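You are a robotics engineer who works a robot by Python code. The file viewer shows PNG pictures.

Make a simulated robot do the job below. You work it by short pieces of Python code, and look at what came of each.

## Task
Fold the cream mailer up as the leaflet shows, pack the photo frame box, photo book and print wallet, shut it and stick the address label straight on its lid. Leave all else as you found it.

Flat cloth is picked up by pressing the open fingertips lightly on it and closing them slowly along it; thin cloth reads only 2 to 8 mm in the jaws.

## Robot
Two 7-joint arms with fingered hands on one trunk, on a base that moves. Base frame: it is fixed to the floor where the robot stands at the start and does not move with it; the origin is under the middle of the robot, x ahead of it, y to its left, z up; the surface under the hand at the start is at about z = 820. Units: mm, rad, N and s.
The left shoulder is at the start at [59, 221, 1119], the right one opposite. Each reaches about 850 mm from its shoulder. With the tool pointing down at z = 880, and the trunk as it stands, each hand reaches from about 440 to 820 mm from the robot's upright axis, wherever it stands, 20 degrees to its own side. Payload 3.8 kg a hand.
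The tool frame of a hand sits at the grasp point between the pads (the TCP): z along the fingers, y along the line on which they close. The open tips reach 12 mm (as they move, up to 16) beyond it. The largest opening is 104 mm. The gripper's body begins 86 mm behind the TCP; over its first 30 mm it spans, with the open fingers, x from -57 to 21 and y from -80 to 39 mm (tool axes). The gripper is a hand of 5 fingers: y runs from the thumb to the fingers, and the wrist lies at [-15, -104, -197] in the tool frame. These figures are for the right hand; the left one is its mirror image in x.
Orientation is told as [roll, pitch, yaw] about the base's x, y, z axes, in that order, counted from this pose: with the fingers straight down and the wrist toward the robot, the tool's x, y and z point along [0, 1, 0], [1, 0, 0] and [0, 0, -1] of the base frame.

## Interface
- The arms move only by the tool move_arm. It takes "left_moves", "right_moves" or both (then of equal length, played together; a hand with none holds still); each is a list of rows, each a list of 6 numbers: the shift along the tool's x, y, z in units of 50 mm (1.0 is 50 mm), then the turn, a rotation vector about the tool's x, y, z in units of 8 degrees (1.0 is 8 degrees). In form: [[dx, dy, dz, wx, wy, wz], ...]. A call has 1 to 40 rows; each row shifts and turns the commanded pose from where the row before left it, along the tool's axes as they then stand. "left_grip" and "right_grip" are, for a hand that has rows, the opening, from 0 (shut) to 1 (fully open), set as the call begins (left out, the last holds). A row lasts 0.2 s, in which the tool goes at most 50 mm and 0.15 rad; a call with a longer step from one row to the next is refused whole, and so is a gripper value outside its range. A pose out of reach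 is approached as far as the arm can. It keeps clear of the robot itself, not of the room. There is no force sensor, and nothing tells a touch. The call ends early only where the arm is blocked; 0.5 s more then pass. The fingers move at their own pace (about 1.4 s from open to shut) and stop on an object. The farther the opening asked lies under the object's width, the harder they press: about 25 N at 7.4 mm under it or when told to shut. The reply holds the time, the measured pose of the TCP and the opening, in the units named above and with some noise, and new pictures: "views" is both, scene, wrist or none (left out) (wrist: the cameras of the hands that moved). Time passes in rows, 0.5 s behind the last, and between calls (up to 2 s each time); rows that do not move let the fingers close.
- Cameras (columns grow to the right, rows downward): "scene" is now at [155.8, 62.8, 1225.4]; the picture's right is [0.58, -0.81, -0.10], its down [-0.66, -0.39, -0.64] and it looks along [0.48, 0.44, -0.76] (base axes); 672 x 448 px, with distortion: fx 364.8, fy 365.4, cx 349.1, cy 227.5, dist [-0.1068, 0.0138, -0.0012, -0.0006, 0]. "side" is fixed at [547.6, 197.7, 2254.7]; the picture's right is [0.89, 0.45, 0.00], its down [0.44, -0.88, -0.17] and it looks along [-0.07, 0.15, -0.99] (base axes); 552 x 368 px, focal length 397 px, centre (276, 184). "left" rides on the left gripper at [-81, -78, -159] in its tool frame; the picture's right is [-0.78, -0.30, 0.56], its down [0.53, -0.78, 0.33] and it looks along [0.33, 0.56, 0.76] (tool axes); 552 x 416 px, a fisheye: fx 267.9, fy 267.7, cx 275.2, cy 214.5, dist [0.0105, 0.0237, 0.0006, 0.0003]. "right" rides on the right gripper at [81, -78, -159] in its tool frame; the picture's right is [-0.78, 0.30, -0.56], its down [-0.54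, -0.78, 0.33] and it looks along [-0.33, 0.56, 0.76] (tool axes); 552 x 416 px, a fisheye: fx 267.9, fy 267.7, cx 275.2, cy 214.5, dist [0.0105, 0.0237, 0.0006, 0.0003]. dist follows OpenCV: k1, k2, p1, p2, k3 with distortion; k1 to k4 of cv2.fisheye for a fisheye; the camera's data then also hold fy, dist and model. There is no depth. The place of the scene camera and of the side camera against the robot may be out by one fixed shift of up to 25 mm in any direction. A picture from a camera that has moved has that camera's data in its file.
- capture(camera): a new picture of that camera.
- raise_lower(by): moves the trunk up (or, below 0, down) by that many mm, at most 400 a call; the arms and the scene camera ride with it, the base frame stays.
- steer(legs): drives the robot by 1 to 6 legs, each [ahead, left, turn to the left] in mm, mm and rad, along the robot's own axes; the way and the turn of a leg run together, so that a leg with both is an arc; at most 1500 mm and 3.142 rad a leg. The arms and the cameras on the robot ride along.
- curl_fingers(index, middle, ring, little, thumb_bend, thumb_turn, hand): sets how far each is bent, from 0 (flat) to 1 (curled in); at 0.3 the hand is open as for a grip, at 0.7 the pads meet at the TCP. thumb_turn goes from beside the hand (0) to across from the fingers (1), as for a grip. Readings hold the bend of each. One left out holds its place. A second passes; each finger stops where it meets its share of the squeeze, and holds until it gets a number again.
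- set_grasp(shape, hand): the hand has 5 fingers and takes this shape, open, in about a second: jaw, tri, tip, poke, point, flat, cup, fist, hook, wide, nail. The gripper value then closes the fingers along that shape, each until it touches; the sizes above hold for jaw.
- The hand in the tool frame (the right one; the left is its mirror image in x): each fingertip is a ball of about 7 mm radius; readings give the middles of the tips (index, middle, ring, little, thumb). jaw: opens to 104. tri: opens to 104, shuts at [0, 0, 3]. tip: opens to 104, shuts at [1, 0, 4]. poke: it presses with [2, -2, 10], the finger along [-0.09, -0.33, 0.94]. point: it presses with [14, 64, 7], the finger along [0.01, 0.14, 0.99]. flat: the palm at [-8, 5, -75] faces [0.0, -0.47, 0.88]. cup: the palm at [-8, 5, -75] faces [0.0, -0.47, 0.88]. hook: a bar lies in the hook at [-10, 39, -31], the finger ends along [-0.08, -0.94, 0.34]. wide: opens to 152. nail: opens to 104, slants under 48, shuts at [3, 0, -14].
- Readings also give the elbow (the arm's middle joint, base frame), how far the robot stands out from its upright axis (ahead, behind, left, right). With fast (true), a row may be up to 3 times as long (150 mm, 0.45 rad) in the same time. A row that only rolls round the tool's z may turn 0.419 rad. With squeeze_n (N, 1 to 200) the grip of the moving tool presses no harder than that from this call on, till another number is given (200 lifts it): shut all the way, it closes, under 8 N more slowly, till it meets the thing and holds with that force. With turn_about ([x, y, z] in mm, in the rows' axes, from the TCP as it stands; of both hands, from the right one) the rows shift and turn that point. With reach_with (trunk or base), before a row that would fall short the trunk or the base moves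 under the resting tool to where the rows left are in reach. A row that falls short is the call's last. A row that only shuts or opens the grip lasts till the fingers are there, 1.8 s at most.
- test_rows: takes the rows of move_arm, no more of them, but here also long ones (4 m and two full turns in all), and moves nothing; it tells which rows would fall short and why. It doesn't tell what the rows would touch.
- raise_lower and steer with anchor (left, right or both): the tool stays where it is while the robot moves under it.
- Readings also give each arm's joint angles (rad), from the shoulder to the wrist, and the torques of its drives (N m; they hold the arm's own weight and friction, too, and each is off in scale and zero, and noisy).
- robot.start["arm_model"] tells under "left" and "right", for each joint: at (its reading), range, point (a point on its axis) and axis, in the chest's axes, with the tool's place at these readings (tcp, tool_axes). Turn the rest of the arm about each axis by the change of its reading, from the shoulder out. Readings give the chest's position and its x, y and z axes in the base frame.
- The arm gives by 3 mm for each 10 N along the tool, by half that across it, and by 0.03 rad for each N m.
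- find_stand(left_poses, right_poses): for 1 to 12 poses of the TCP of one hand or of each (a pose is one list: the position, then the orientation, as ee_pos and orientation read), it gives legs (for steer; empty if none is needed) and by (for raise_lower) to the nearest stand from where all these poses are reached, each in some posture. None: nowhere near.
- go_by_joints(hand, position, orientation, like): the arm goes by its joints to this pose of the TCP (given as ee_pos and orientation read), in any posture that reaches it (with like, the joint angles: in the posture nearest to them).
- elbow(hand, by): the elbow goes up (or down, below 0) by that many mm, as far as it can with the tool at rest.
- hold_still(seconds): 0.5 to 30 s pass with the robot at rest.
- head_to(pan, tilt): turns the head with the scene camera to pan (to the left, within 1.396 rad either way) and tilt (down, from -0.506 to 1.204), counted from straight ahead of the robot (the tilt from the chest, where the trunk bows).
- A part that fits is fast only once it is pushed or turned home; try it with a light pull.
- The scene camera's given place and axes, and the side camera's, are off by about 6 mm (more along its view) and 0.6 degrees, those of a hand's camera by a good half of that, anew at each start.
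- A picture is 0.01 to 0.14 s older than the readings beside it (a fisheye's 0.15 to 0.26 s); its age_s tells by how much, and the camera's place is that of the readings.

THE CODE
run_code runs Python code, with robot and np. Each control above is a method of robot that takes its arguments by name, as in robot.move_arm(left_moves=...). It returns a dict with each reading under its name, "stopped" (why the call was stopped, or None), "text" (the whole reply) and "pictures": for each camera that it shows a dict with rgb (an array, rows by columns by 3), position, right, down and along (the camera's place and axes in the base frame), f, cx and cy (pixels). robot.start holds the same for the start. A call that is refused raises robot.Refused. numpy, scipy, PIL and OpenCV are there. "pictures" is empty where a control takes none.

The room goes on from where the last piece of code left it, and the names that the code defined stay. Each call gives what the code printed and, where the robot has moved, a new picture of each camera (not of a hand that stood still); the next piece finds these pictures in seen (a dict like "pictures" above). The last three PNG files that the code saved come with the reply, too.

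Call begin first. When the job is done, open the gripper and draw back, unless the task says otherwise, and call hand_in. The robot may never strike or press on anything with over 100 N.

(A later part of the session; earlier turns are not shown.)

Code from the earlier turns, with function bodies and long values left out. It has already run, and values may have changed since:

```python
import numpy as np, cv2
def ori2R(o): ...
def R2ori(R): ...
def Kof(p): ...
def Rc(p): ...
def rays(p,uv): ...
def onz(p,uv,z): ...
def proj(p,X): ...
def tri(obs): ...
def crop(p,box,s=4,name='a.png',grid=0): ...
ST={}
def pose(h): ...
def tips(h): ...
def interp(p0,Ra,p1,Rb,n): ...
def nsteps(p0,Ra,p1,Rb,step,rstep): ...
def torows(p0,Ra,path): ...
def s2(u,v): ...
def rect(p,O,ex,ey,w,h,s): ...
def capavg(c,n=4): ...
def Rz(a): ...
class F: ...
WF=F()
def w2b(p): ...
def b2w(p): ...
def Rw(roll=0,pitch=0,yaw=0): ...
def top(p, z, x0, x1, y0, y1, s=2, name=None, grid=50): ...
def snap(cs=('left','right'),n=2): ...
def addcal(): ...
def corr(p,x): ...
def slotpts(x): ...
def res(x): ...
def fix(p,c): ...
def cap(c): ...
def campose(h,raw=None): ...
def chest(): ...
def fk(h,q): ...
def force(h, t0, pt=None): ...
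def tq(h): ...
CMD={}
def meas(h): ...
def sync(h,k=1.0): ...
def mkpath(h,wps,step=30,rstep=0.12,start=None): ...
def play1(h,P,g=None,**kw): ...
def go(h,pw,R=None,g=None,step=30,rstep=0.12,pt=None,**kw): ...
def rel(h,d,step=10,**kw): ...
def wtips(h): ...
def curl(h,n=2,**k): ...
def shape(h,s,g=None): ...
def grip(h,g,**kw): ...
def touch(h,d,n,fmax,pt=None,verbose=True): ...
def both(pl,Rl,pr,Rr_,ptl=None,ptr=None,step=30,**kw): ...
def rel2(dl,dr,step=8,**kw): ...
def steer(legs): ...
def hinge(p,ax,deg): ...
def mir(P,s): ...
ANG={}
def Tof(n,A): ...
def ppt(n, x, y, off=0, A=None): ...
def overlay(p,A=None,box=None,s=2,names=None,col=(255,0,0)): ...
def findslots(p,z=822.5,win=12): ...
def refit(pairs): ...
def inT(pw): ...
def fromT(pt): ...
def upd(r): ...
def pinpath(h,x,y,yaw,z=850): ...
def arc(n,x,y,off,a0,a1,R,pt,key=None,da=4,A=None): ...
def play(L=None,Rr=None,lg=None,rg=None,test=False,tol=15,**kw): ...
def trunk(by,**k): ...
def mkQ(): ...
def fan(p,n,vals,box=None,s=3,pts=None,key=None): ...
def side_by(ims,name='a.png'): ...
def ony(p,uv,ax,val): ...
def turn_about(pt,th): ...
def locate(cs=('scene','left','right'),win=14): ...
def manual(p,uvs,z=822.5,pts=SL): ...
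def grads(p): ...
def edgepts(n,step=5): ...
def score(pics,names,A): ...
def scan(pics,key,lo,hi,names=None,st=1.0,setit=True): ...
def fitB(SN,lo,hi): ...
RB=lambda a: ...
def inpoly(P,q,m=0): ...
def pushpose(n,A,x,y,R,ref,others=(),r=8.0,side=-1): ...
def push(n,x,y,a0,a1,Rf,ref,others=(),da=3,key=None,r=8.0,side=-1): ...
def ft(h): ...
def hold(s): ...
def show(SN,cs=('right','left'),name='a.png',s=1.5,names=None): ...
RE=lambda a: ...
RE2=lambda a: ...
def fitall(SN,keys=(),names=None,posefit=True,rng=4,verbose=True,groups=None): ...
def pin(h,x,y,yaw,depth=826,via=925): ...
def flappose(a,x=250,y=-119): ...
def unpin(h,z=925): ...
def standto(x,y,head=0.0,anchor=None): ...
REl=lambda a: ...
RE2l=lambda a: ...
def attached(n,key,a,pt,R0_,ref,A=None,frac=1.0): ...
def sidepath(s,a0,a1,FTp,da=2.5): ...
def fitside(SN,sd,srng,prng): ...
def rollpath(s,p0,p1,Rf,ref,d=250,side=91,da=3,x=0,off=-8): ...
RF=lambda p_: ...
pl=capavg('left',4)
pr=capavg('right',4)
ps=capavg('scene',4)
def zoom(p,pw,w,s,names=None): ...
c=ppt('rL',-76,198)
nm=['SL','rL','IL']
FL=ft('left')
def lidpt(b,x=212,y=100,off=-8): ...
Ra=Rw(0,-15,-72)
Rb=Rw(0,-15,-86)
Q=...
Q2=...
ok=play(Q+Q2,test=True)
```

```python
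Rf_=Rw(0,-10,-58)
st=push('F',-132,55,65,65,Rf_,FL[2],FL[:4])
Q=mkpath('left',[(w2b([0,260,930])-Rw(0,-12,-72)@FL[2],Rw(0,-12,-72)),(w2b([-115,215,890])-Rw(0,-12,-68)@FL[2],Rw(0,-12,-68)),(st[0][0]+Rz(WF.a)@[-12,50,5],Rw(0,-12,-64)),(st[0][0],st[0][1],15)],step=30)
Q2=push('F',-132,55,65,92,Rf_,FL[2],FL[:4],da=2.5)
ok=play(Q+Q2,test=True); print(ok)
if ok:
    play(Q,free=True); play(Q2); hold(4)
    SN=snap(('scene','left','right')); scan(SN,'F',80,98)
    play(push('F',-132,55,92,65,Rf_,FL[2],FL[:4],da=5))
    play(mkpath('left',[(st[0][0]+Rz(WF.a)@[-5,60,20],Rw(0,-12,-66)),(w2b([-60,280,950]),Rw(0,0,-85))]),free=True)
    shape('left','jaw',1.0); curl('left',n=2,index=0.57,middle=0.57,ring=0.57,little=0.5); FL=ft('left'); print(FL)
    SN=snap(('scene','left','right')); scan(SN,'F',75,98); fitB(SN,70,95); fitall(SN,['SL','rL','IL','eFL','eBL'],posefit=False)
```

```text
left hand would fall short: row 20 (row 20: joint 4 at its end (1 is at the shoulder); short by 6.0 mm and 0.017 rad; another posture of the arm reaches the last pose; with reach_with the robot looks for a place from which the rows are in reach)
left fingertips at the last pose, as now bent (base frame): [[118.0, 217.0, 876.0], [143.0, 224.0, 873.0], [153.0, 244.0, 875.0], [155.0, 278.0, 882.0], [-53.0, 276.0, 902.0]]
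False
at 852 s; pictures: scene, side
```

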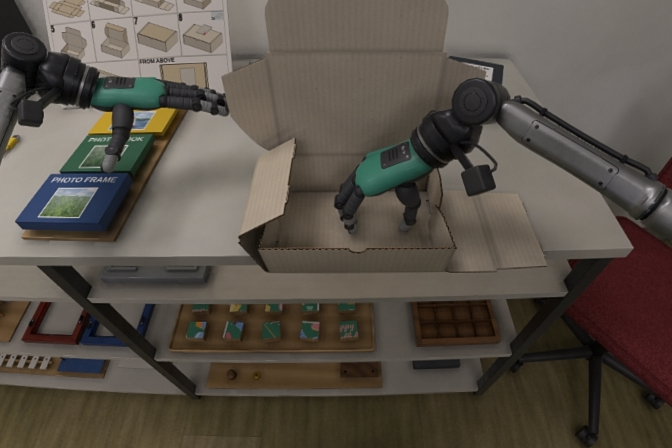

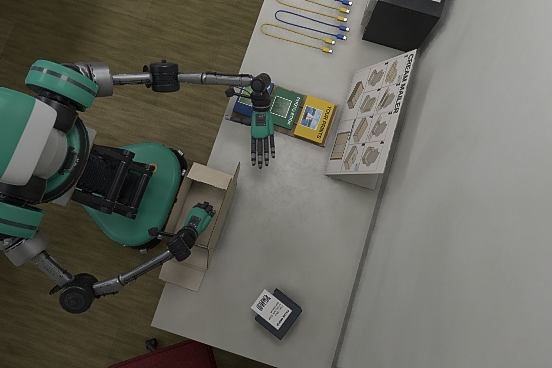

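```python
import inspect
import dis
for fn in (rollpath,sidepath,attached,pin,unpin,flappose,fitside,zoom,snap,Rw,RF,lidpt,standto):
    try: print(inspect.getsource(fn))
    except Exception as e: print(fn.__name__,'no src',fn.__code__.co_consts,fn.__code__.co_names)
SN=snap(('scene','left','right'))
print(ANG)
side_by([overlay(SN[c],s=1.5) for c in ('left','right')],'a.png')
crop(SN['scene'],(0,0,672,448),2,'b.png')
print(b2w(pose('left')[0]),wtips('left'),ft('left'))
```

```text
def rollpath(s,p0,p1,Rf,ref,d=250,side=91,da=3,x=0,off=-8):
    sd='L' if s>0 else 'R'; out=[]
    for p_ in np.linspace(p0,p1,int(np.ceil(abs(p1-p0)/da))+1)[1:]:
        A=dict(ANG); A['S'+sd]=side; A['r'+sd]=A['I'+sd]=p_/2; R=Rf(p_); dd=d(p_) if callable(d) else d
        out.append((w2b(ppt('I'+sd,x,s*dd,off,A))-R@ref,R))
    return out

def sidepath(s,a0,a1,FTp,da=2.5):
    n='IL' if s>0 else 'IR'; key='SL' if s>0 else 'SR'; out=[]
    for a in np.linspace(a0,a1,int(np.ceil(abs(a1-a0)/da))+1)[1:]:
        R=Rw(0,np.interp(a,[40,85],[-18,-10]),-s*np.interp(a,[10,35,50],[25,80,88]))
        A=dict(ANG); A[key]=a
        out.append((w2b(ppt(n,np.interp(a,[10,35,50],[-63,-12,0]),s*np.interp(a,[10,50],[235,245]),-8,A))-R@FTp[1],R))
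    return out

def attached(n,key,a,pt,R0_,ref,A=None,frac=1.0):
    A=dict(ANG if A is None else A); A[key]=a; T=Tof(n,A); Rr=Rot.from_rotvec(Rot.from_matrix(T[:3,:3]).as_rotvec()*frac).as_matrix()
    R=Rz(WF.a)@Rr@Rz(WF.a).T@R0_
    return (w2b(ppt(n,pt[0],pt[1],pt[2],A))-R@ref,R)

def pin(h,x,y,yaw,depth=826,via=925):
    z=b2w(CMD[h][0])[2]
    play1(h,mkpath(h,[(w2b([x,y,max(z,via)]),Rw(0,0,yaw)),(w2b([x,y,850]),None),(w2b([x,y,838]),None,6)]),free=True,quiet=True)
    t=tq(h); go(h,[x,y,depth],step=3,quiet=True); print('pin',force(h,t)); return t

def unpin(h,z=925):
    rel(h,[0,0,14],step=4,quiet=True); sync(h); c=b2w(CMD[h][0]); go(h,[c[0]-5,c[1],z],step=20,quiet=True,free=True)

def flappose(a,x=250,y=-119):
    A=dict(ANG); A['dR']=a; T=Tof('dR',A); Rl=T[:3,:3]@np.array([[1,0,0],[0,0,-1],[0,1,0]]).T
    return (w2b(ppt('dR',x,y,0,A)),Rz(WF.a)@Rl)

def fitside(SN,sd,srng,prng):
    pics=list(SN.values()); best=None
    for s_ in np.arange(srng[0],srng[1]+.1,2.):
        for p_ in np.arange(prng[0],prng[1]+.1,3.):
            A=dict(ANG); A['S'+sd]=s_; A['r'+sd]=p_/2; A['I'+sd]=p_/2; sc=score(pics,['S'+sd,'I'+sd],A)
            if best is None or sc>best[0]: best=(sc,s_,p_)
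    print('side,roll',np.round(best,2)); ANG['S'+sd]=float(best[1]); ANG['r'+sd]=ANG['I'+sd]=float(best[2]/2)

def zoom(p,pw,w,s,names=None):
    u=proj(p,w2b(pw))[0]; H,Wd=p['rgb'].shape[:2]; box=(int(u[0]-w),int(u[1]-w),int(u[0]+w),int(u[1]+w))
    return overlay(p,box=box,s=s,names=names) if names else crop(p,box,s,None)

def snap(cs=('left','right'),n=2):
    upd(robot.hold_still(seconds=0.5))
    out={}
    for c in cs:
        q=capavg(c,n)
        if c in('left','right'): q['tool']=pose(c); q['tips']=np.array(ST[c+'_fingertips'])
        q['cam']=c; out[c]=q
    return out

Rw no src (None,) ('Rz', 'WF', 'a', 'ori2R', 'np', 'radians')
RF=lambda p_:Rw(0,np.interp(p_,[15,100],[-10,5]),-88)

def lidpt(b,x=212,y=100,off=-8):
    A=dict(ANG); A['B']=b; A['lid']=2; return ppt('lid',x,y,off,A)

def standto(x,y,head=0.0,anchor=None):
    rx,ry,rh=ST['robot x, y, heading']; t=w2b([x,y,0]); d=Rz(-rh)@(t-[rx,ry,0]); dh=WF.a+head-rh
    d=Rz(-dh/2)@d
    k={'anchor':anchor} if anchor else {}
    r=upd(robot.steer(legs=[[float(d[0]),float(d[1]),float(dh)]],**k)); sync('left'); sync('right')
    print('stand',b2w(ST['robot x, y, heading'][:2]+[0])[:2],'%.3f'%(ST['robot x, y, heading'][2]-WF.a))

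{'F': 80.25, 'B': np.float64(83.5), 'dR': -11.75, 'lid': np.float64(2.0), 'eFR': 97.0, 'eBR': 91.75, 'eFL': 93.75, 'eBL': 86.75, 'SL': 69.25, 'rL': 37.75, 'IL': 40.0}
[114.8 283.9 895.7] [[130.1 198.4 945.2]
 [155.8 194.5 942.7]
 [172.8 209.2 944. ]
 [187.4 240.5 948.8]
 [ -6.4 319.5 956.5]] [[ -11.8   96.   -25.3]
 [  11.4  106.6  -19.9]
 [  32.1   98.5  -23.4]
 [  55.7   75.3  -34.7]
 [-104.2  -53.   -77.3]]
at 852 s; pictures: scene, side, a.png, b.png
```

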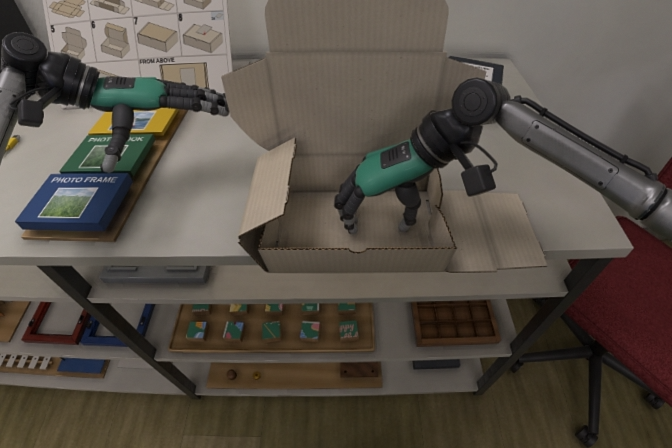

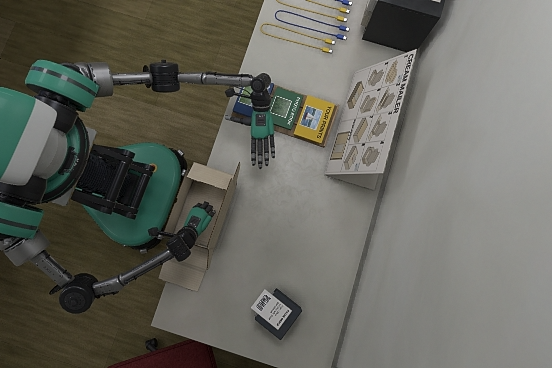

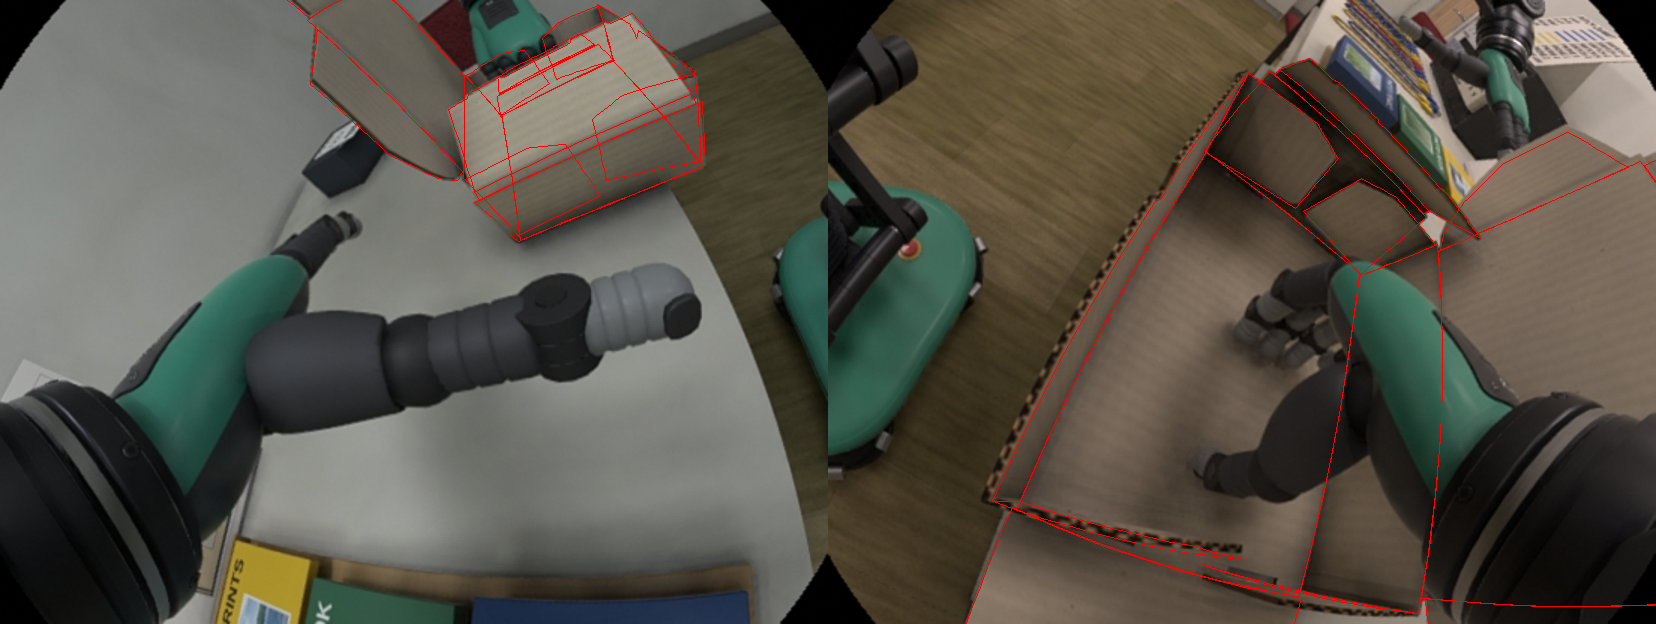

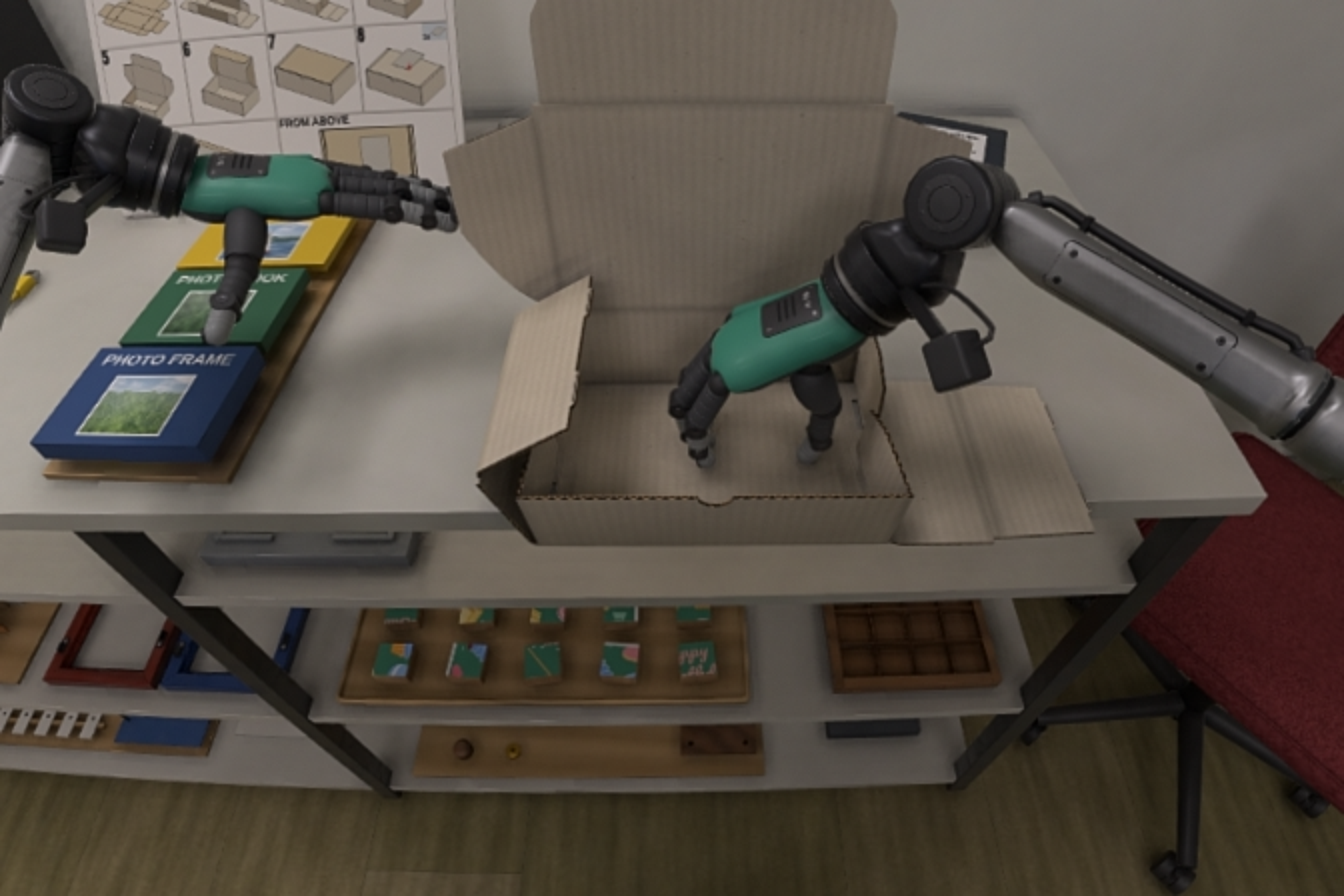

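```python
FL=ft('left'); Rf_=Rw(0,-10,-70)
P0=push('F',-136,75,62,62,Rf_,FL[3],FL[:3])
p0=b2w(P0[0][0]); print(p0, b2w(P0[0][0]+FL@Rf_.T))
cur=b2w(CMD['left'][0])
W=[(w2b([cur[0]-40,cur[1]+10,cur[2]+20]),None),(w2b([p0[0]-10,p0[1]+110,cur[2]+20]),Rf_),(w2b([p0[0]-8,p0[1],p0[2]+50]),Rf_),(P0[0][0],Rf_,12)]
PA=mkpath('left',W)
P1=push('F',-136,75,62,92,Rf_,FL[3],FL[:3],da=2.5)
print(play(L=PA+P1,test=True))
for p,R in PA[::2]: print(b2w(p+FL@R.T)[[0,3,4]].ravel())
```

```text
[-188.2  120.   821.1] [[-168.5   31.2  862.7]
 [-142.8   28.5  859.2]
 [-126.2   43.6  861.2]
 [-112.6   75.   868.3]
 [-308.6  146.   888. ]]
left hand would fall short: row 16 (row 16: joint 4 at its end (1 is at the shoulder); short by 30.0 mm and 0.0 rad; another posture of the arm reaches the last pose; with reach_with the robot looks for a place from which the rows are in reach)
left fingertips at the last pose, as now bent (base frame): [[107.0, 213.0, 873.0], [132.0, 214.0, 870.0], [147.0, 232.0, 873.0], [155.0, 265.0, 880.0], [-48.0, 306.0, 899.0]]
False
[109.6 204.5 955.9 166.9 246.6 959.6 -26.9 325.6 967.6]
[ 62.8 202.6 965.2 120.  245.  969.1 -74.1 323.1 978.2]
[   9.2  188.9  963.6   66.1  231.6  967.9 -128.4  308.3  979.5]
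[ -44.4  175.2  962.1   12.2  218.3  966.8 -182.8  293.3  980.7]
[ -98.   161.6  960.6  -41.7  204.9  965.6 -237.1  278.4  981.8]
[-151.6  148.   959.   -95.6  191.6  964.5 -291.4  263.5  983. ]
[-178.   113.7  946.8 -122.1  157.5  952.5 -318.1  228.5  972.2]
[-177.    58.7  924.  -121.1  102.5  929.7 -317.1  173.5  949.4]
[-174.9   31.2  902.7 -119.    75.   908.3 -315.   146.   928. ]
[-171.7   31.2  882.7 -115.8   75.   888.3 -311.8  146.   908. ]
[-168.5   31.2  862.7 -112.6   75.   868.3 -308.6  146.   888. ]
at 852 s; pictures: scene, side
```

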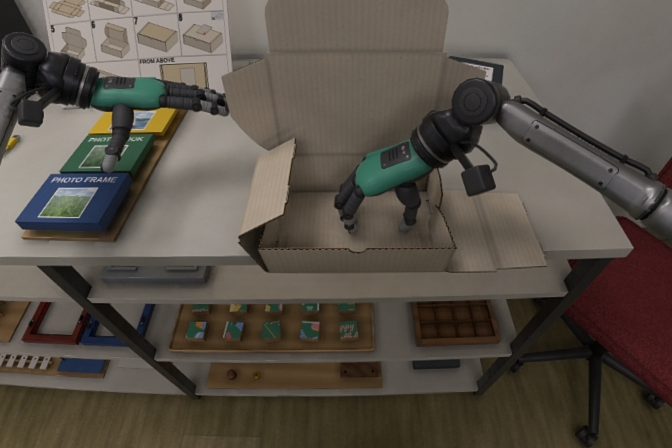

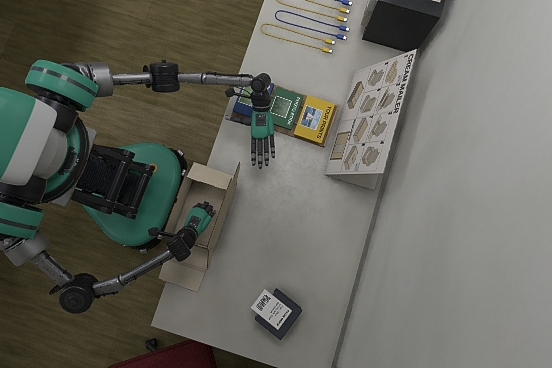

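```python
def shoulder(h): return fk(h,ST[h+'_joint angles'])[2][1]
def wdist(h,P):
    S=shoulder(h); w=np.array([15 if h=='left' else -15,-104,-197.]); return np.array([np.linalg.norm(p+R@w-S) for p,R in P])
print(b2w(shoulder('left')),b2w(shoulder('right')),chest())
Rf_=Rw(0,-16,-72)
P0=push('F',-134,70,66,66,Rf_,FL[3],FL[:3]); p0=b2w(P0[0][0])
W=[(w2b([cur[0]-40,cur[1]-15,cur[2]+10]),None),(w2b([-60,262,880]),Rf_),(w2b([p0[0]-4,240,p0[2]+15]),Rf_),(w2b([p0[0]-4,p0[1],p0[2]]),Rf_),(P0[0][0],Rf_,12)]
PA=mkpath('left',W); P1=push('F',-134,70,66,92,Rf_,FL[3],FL[:3],da=2.5)
print(wdist('left',PA+P1)); print(play(L=PA+P1,test=True))
for p,R in PA[::2]: print(b2w(p+FL@R.T)[[0,1,3,4]].ravel())
```

```text
[-461.5  226.8 1127.6] [-463.7 -215.4 1127.6] (array([-246.5,  133.6, 1133.8]), array([[ 1. , -0.1,  0.2],
       [ 0.1,  1. ,  0. ],
       [-0.2, -0. ,  1. ]]))
[563.4 541.6 516.9 492.5 468.5 444.9 421.7 400.4 379.9 360.2 341.6 324.3 313.4 304.4 297.3 292.3 289.4 292.8 293.9 295.  296.3 297.6 299.1 300.6 302.2 303.8
 305.6 307.4 309.2]
True
[109.6 192.  950.9 135.3 188.1 948.4 166.9 234.1 954.6 -26.9 313.1 962.6]
[ 62.7 183.  950.9  88.4 179.1 948.5 120.  225.2 954.5 -73.8 304.2 962. ]
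[   8.9  180.1  940.8   34.6  176.2  938.5   66.2  222.3  944.3 -127.6  301.3  950.9]
[ -44.9  177.2  930.8  -19.2  173.3  928.5   12.4  219.5  934.1 -181.4  298.5  939.7]
[ -94.8  168.4  910.6  -69.1  164.5  908.4  -37.5  210.7  914.  -231.3  289.7  919.6]
[-144.7  159.6  890.5 -119.   155.7  888.2  -87.4  201.9  893.8 -281.2  280.9  899.4]
[-169.6  129.7  877.4 -144.   125.8  875.1 -112.4  172.   880.7 -306.2  251.   886.3]
[-169.6   78.7  871.4 -144.    74.8  869.1 -112.4  121.   874.7 -306.2  200.   880.3]
[-169.6   27.8  865.4 -144.    23.8  863.1 -112.4   70.   868.7 -306.2  149.   874.3]
at 852 s; pictures: scene, side
```

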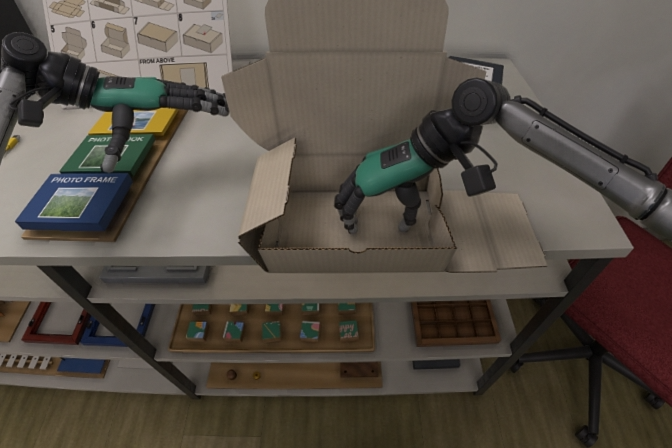

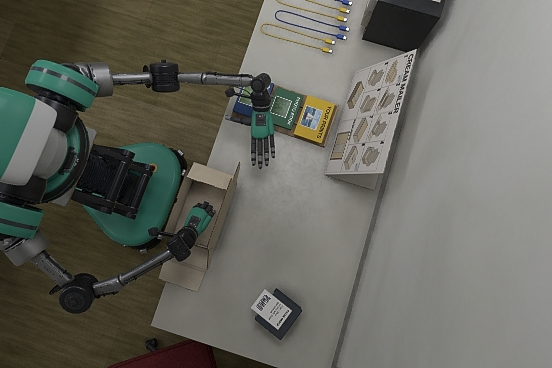

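```python
W=[(w2b([cur[0]-40,cur[1]+5,cur[2]+10]),None),(w2b([-60,285,885]),Rf_),(w2b([p0[0]-4,265,p0[2]+15]),Rf_),(w2b([p0[0]-4,p0[1],p0[2]]),Rf_),(P0[0][0],Rf_,12)]
play(L=mkpath('left',W),free=True)
t0=tq('left'); FLn=ft('left'); print(FLn-FL)
P1=push('F',-134,70,66,90,Rf_,FL[3],FL[:3],da=2.5)
play(L=P1); print(force('left',t0,FL[3]),wtips('left')[3])
SN=snap(('scene','left','right'))
scan(SN,'F',78,96,['F','eFL','eFR'],st=0.5)
side_by([overlay(SN[c],s=1.5) for c in ('left','right')],'a.png')
```

```text
left [-180.2  111.8  814.2] err [ 0.6 -0.8 -0.4] rot 0.006 w 167.4 t 856.4
[[0. 0. 0.]
 [0. 0. 0.]
 [0. 0. 0.]
 [0. 0. 0.]
 [0. 0. 0.]]
left [-158.7  112.8  821.5] err [ 0.2  0.3 -1.2] rot 0.005 w 167.4 t 858.9
[1.1 0.1 0.1] [-88.   70.3 875.5]
F [(84.5, 1.53), (88.0, 1.42)] med 1.03
at 859 s; pictures: scene, left, side, a.png
```

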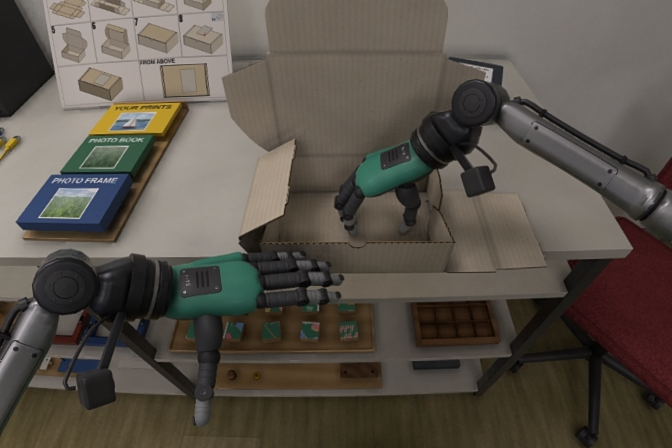

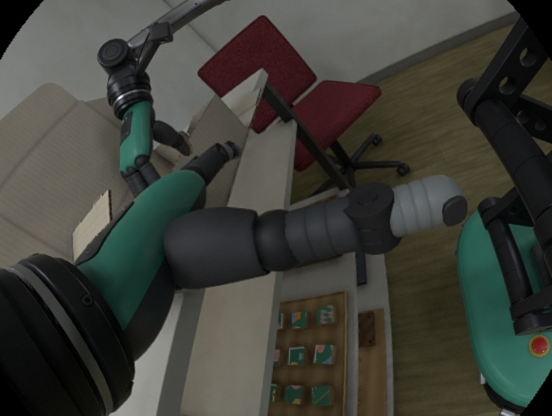

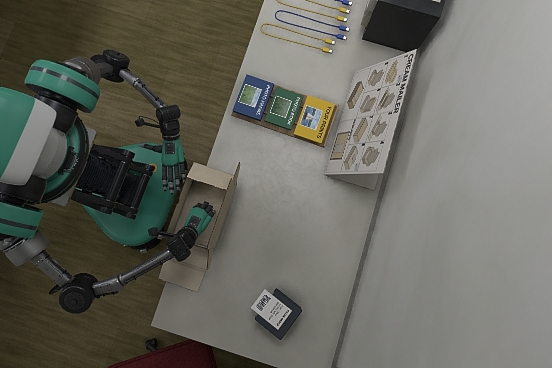

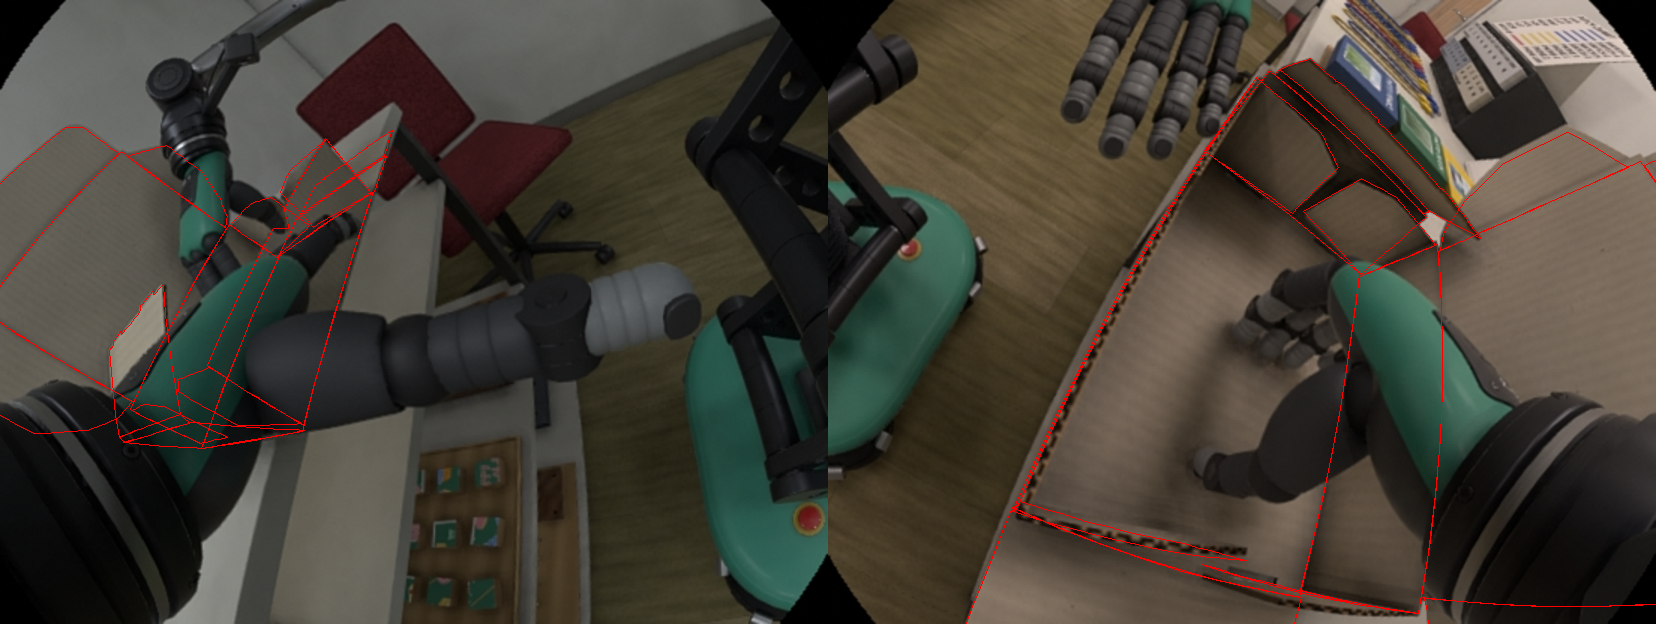

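```python
for i in range(4):
    rel('left',[2,0,0],quiet=True); f_=force('left',t0,FL[3]); print(f_,wtips('left')[3])
    if f_[0]>5: break
SN=snap(('right','scene'))
scan(SN,'F',78,98,['F','eFL','eFR'],st=0.5)
side_by([overlay(SN[c],s=2) for c in ('right',)],'a.png')
```

```text
[0.3 1.3 0.6] [-86.5  70.5 874.7]
[0.6 1.5 0.3] [-86.   69.1 875.4]
[2.2 0.1 0. ] [-84.4  70.1 875.4]
[3.1 0.  0.3] [-84.   69.9 875. ]
F [(89.5, 0.97), (93.0, 0.85), (84.0, 0.67)] med 0.63
at 862 s; pictures: scene, left, side, a.png
```

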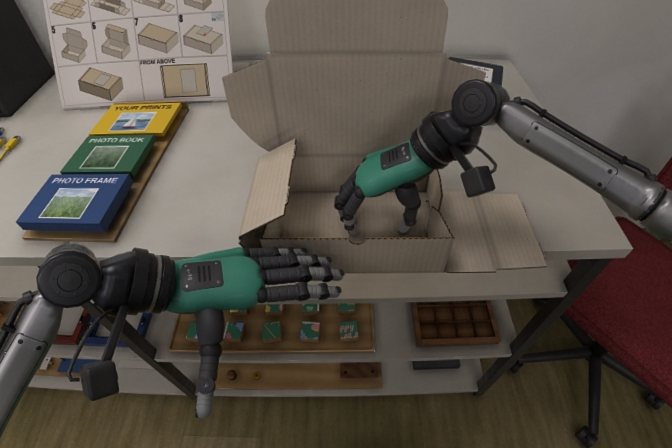

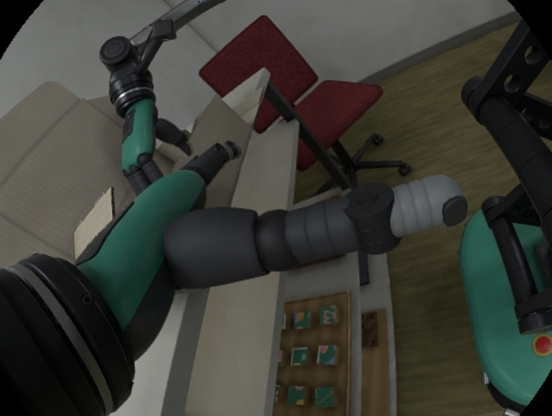

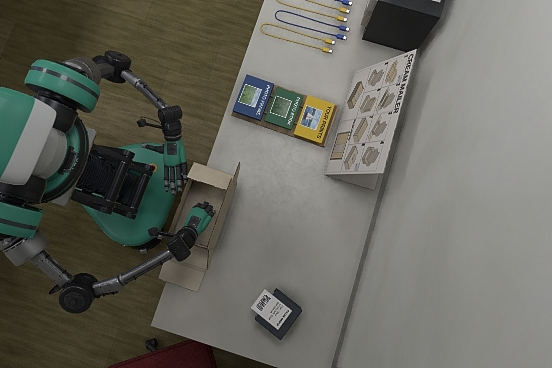

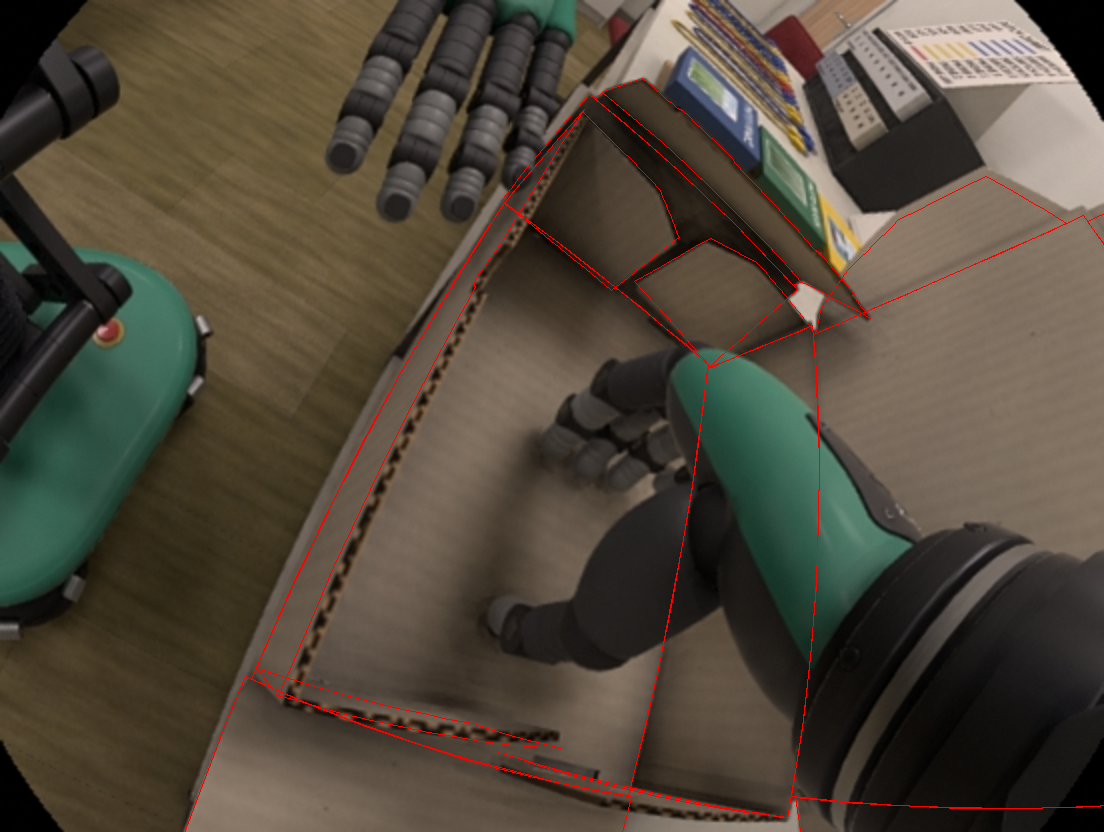

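```python
hold(10)
c=b2w(CMD['left'][0])
play(L=mkpath('left',[(w2b(c+[-25,0,0]),None,10),(w2b([c[0]-25,270,c[2]+15]),None),(w2b([-90,290,915]),None),(w2b([-30,215,985]),Rw(0,-20,-88))]),free=True)
shape('left','jaw',0.55); hold(1.5)
print(ft('left'),ST['left_width'])
SN=snap(('right','scene','left'))
scan(SN,'F',74,94,['F','eFL','eFR'],st=0.5); fitB(SN,74,92)
side_by([overlay(SN[c],s=1.5) for c in ('left','right')],'a.png')
```

```text
left [-29.7 216.3 983.8] err [ 0.3  1.3 -1.2] rot 0.005 w 167.4 t 875.7
[[ -6.2  35.8   3.8]
 [ 11.8  36.3   4.3]
 [ 26.8  35.7   0.2]
 [ 43.2  37.8 -11.4]
 [  0.1 -35.1   2.9]] 56.4
F [(84.0, 1.9), (86.5, 1.8)] med 1.35
B,lid [ 0.8 90.5 -6. ]
at 881 s; pictures: scene, left, side, a.png
```

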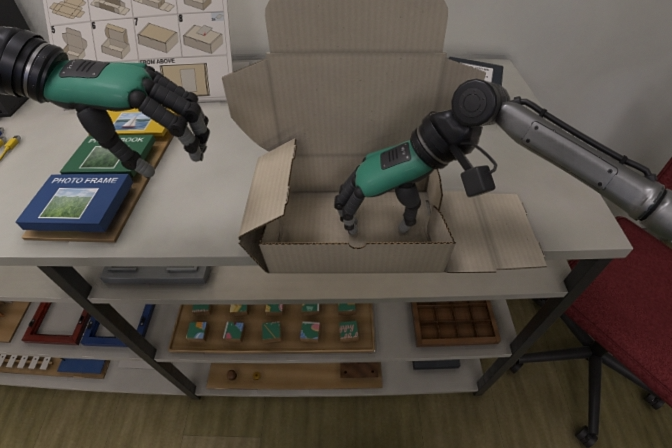

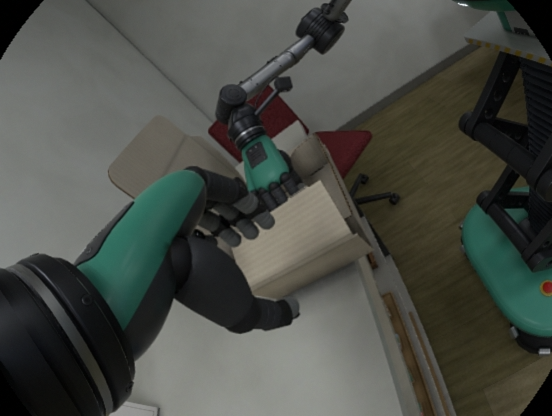

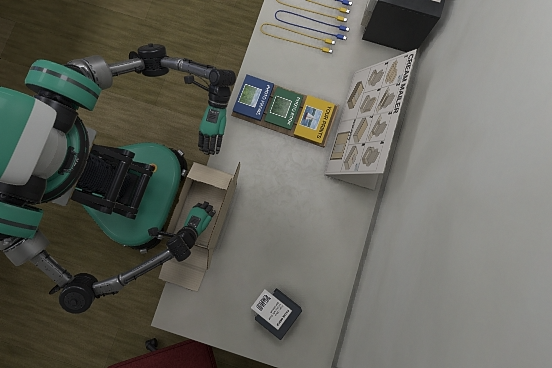

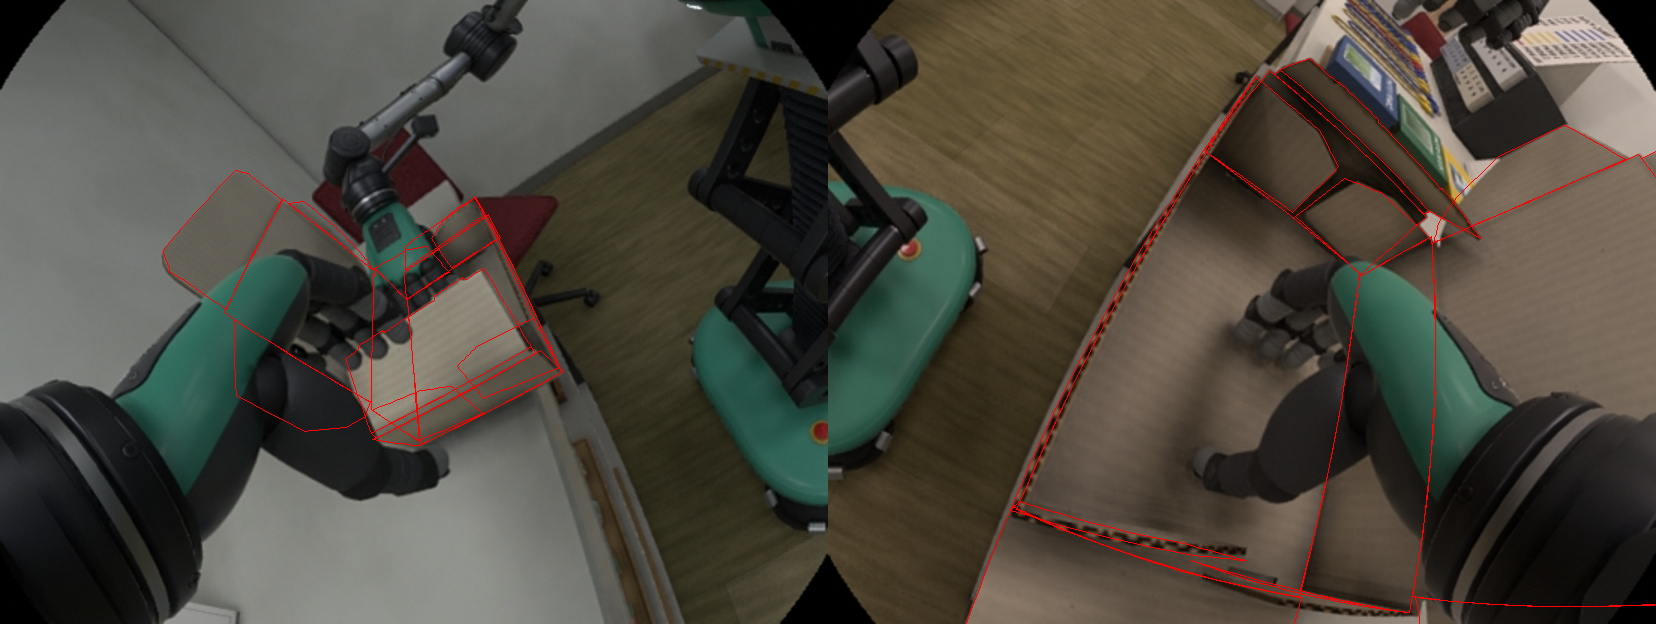

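```python
ANG['B']=83.5; ANG['lid']=2.0; ANG['F']=85
scan(SN,'B',74,92,['B','eBL','eBR'],st=0.5,setit=False)
def rollpose(s,side,roll,G,pitch,d=254,x=-11,off=-7.5):
    sd='L' if s>0 else 'R'; A=dict(ANG); A['S'+sd]=side; A['r'+sd]=A['I'+sd]=roll/2
    R=Rw(0,pitch,-s*90); fp=ppt('I'+sd,x,s*d,off,A); p=w2b(fp)-R@np.array([0,G/2,4.])
    return (p,R), fp, b2w(p+R@np.array([0,-G/2,3.]))
def rollgap(s,roll,zt,d=254,side=91,yt=132):
    fp=rollpose(s,side,roll,70,0,d)[1]; dy=yt-s*fp[1]; dz=fp[2]-zt
    return np.hypot(dy,dz),-np.degrees(np.arctan2(dz,dy))
for r_,zt in((78,886),(90,884),(100,880),(110,876),(120,872),(135,862),(150,853),(165,848),(180,845)): print(r_,np.round(rollgap(1,r_,zt),1),rollpose(1,91,r_,70,0)[1])
G=71
Pa=[rollpose(1,62,70,G,-20)[0]]
seq=[(69,78,-20),(75,78,-20),(81,78,-20),(86,79,-20),(90,80,-20),(91,85,-20),(91,90,-19)]
for a in seq: print(a,rollpose(1,a[0],a[1],G,a[2])[1:])
P=mkpath('left',[(Pa[0][0]+[0,0,20],Pa[0][1]),Pa[0]],step=20)
print(play(L=P+[rollpose(1,a[0],a[1],G,a[2])[0] for a in seq],test=True))
play(L=P,free=True); t0=tq('left')
for a in seq:
    play(L=mkpath('left',[rollpose(1,a[0],a[1],G,a[2])[0]],step=5),quiet=True); f_=force('left',t0,np.array([0,36,4.])); print(a,f_,wtips('left')[1])
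    if np.linalg.norm(f_)>12: break
SN=snap(('right','scene','left')); fitside(SN,'L',(84,94),(72,102))
side_by([overlay(SN[c],s=1.5) for c in ('left','right')],'a.png')
```

```text
B [(90.0, 0.94), (84.0, 0.91), (86.0, 0.91)] med 0.89
78 [ 71.3 -25.1] [-11.   67.4 916.2]
90 [ 70.8 -17.3] [-11.   64.4 905. ]
100 [ 70.  -12.7] [-11.   63.7 895.4]
110 [68.1 -8.3] [-11.   64.6 885.8]
120 [65. -4.] [-11.   67.1 876.6]
135 [58.3 -1.9] [-11.   73.7 863.9]
150 [48.7 -0.5] [-11.   83.3 853.4]
165 [37.   3.4] [-11.   95.1 845.8]
180 [23.9  8.5] [-11.  108.3 841.5]
(69, 78, -20) (array([-11., 107., 930.]), array([-11. , 174.1, 906.6]))
(75, 78, -20) (array([-11. ,  95.7, 927.7]), array([-11. , 162.8, 904.4]))
(81, 78, -20) (array([-11. ,  84.8, 924.3]), array([-11. , 151.8, 901. ]))
(86, 79, -20) (array([-11. ,  75.5, 919.8]), array([-11. , 142.6, 896.4]))
(90, 80, -20) (array([-11. ,  68.4, 915.3]), array([-11. , 135.5, 892. ]))
(91, 85, -20) (array([-11. ,  65.4, 909.7]), array([-11. , 132.5, 886.4]))
(91, 90, -19) (array([-11. ,  64.4, 905. ]), array([-11. , 131.9, 882.8]))
True
left [-10.8 161.  927.4] err [ 0.2 -0.3  0.1] rot 0.005 w 56.4 t 882.6
(69, 78, -20) [ 1.1 -1.9 -2.2] [  1.8 106.8 930.8]
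(75, 78, -20) [ 0.7 -1.9 -1.8] [  1.1  94.9 928.2]
(81, 78, -20) [ 0.7 -2.3 -1.4] [ -0.7  84.7 926.7]
(86, 79, -20) [ 0.4 -2.4 -1.4] [  0.9  75.4 921.9]
(90, 80, -20) [ 0.3 -2.9 -1.6] [ -1.   67.5 916.4]
(91, 85, -20) [ 0.6 -2.8 -1.8] [ -0.3  64.8 910.5]
(91, 90, -19) [ 0.2 -1.8 -1.6] [  0.3  62.8 906.7]
side,roll [ 1.3 88.  93. ]
at 889 s; pictures: scene, left, side, a.png
```

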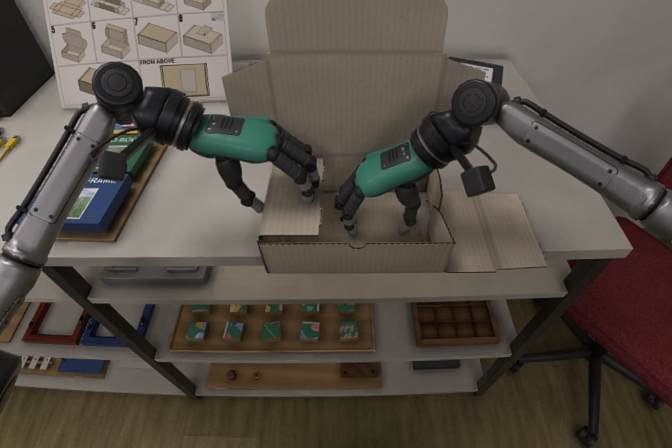

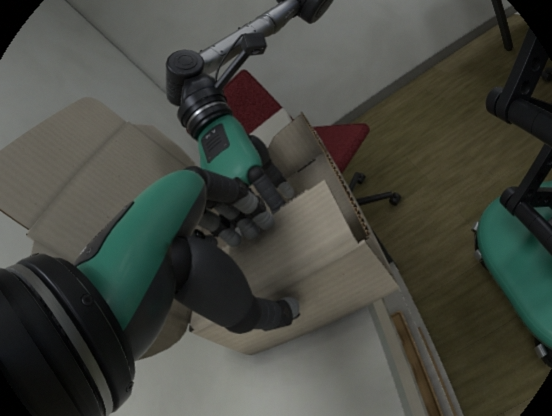

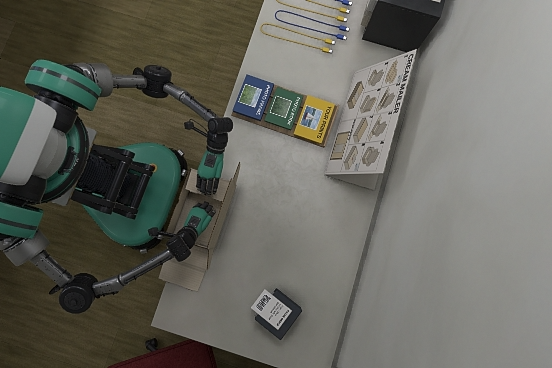

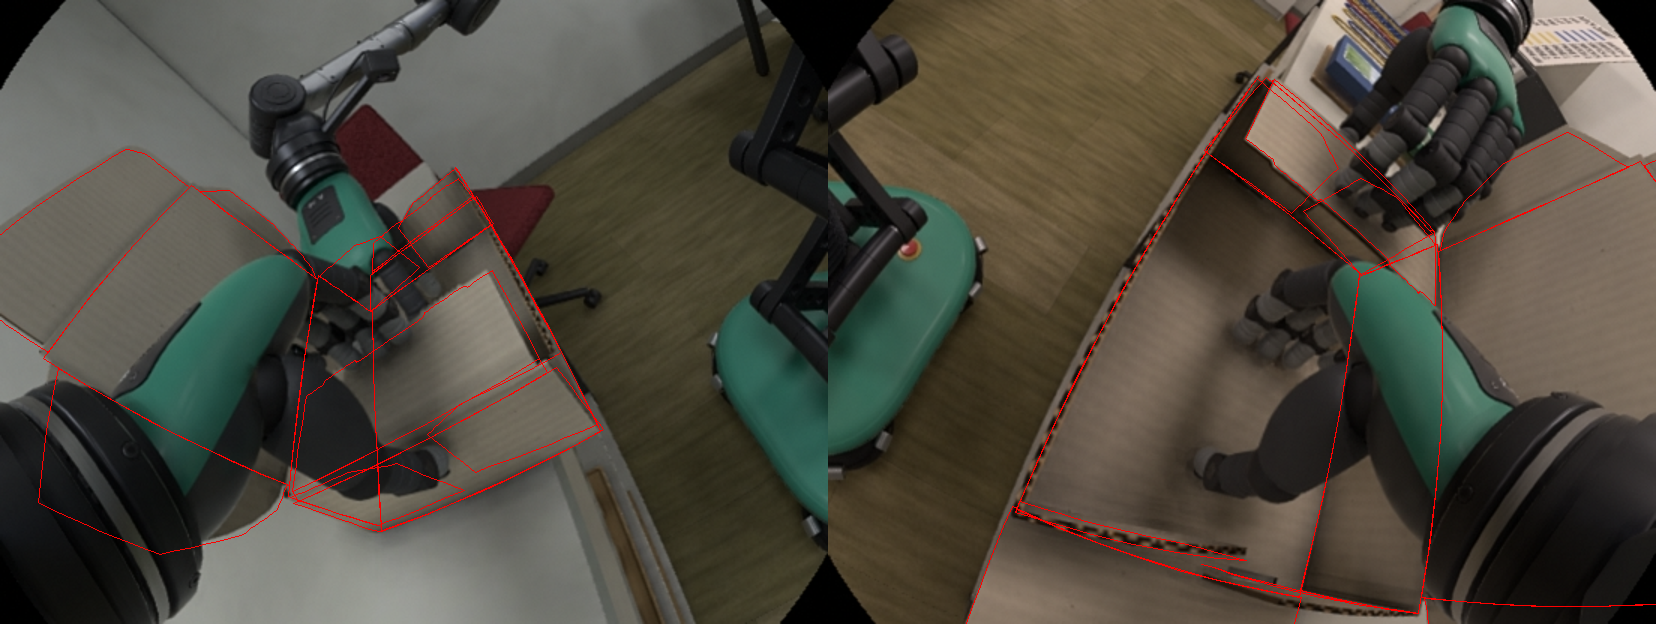

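```python
def rollsteps(h,s,rolls,t0,Gc,fmax=14,yt=131.5):
    for r_ in rolls:
        zt=np.interp(r_,[78,90,100,110,120,135,150,165,180],[886,884,880,876,872,862,853,846,843])
        Gn,pt_=rollgap(s,r_,zt,yt=yt); g=None
        if Gc-Gn>3.5: Gc=Gn; g=max(0.,(Gc-14.2)/104)
        play1(h,mkpath(h,[rollpose(s,91,r_,Gc,pt_)[0]],step=6),g,quiet=True)
        f_=force(h,t0); T_=wtips(h); print(r_,'G %.0f'%Gc,f_,'mid',T_[1],'th',T_[4],'aim',rollpose(s,91,r_,Gc,pt_)[1],'w',ST[h+'_width'])
        if np.linalg.norm(f_)>fmax: print('force stop'); break
    return Gc
G=rollsteps('left',1,[94,98,102,107,112,118],t0,G)
SN=snap(('right','scene','left')); fitside(SN,'L',(84,94),(90,126))
side_by([overlay(SN[c],s=1.5,names=['SL','IL','rL']) for c in ('left','right')],'a.png')
```

```text
94 G 71 [ 0.6 -1.7 -2. ] mid [  0.   62.4 902. ] th [-11.1 133.3 883. ] aim [-11.   63.9 901.2] w 57.1
98 G 71 [ 0.2 -0.8 -1.8] mid [ -0.1  63.3 896.3] th [-11.5 134.8 880. ] aim [-11.   63.7 897.3] w 56.7
102 G 71 [ 0.3 -0.9 -2. ] mid [  0.8  62.  893.5] th [-10.4 134.  879.5] aim [-11.   63.8 893.5] w 57.3
107 G 71 [ 0.2 -0.8 -1.5] mid [ -0.9  65.  890. ] th [-11.2 135.7 878.8] aim [-11.   64.2 888.7] w 56.7
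112 G 67 [ 0.7 -2.2 -2.4] mid [ -1.3  65.2 885. ] th [-11.9 129.9 877.8] aim [-11.   65.  883.9] w 51.2
118 G 67 [ 1.  -0.1 -2. ] mid [  0.4  65.7 880.3] th [-11.  133.4 874.7] aim [-11.   66.5 878.4] w 53.4
side,roll [  1.1  88.  108. ]
at 894 s; pictures: scene, left, side, a.png
```

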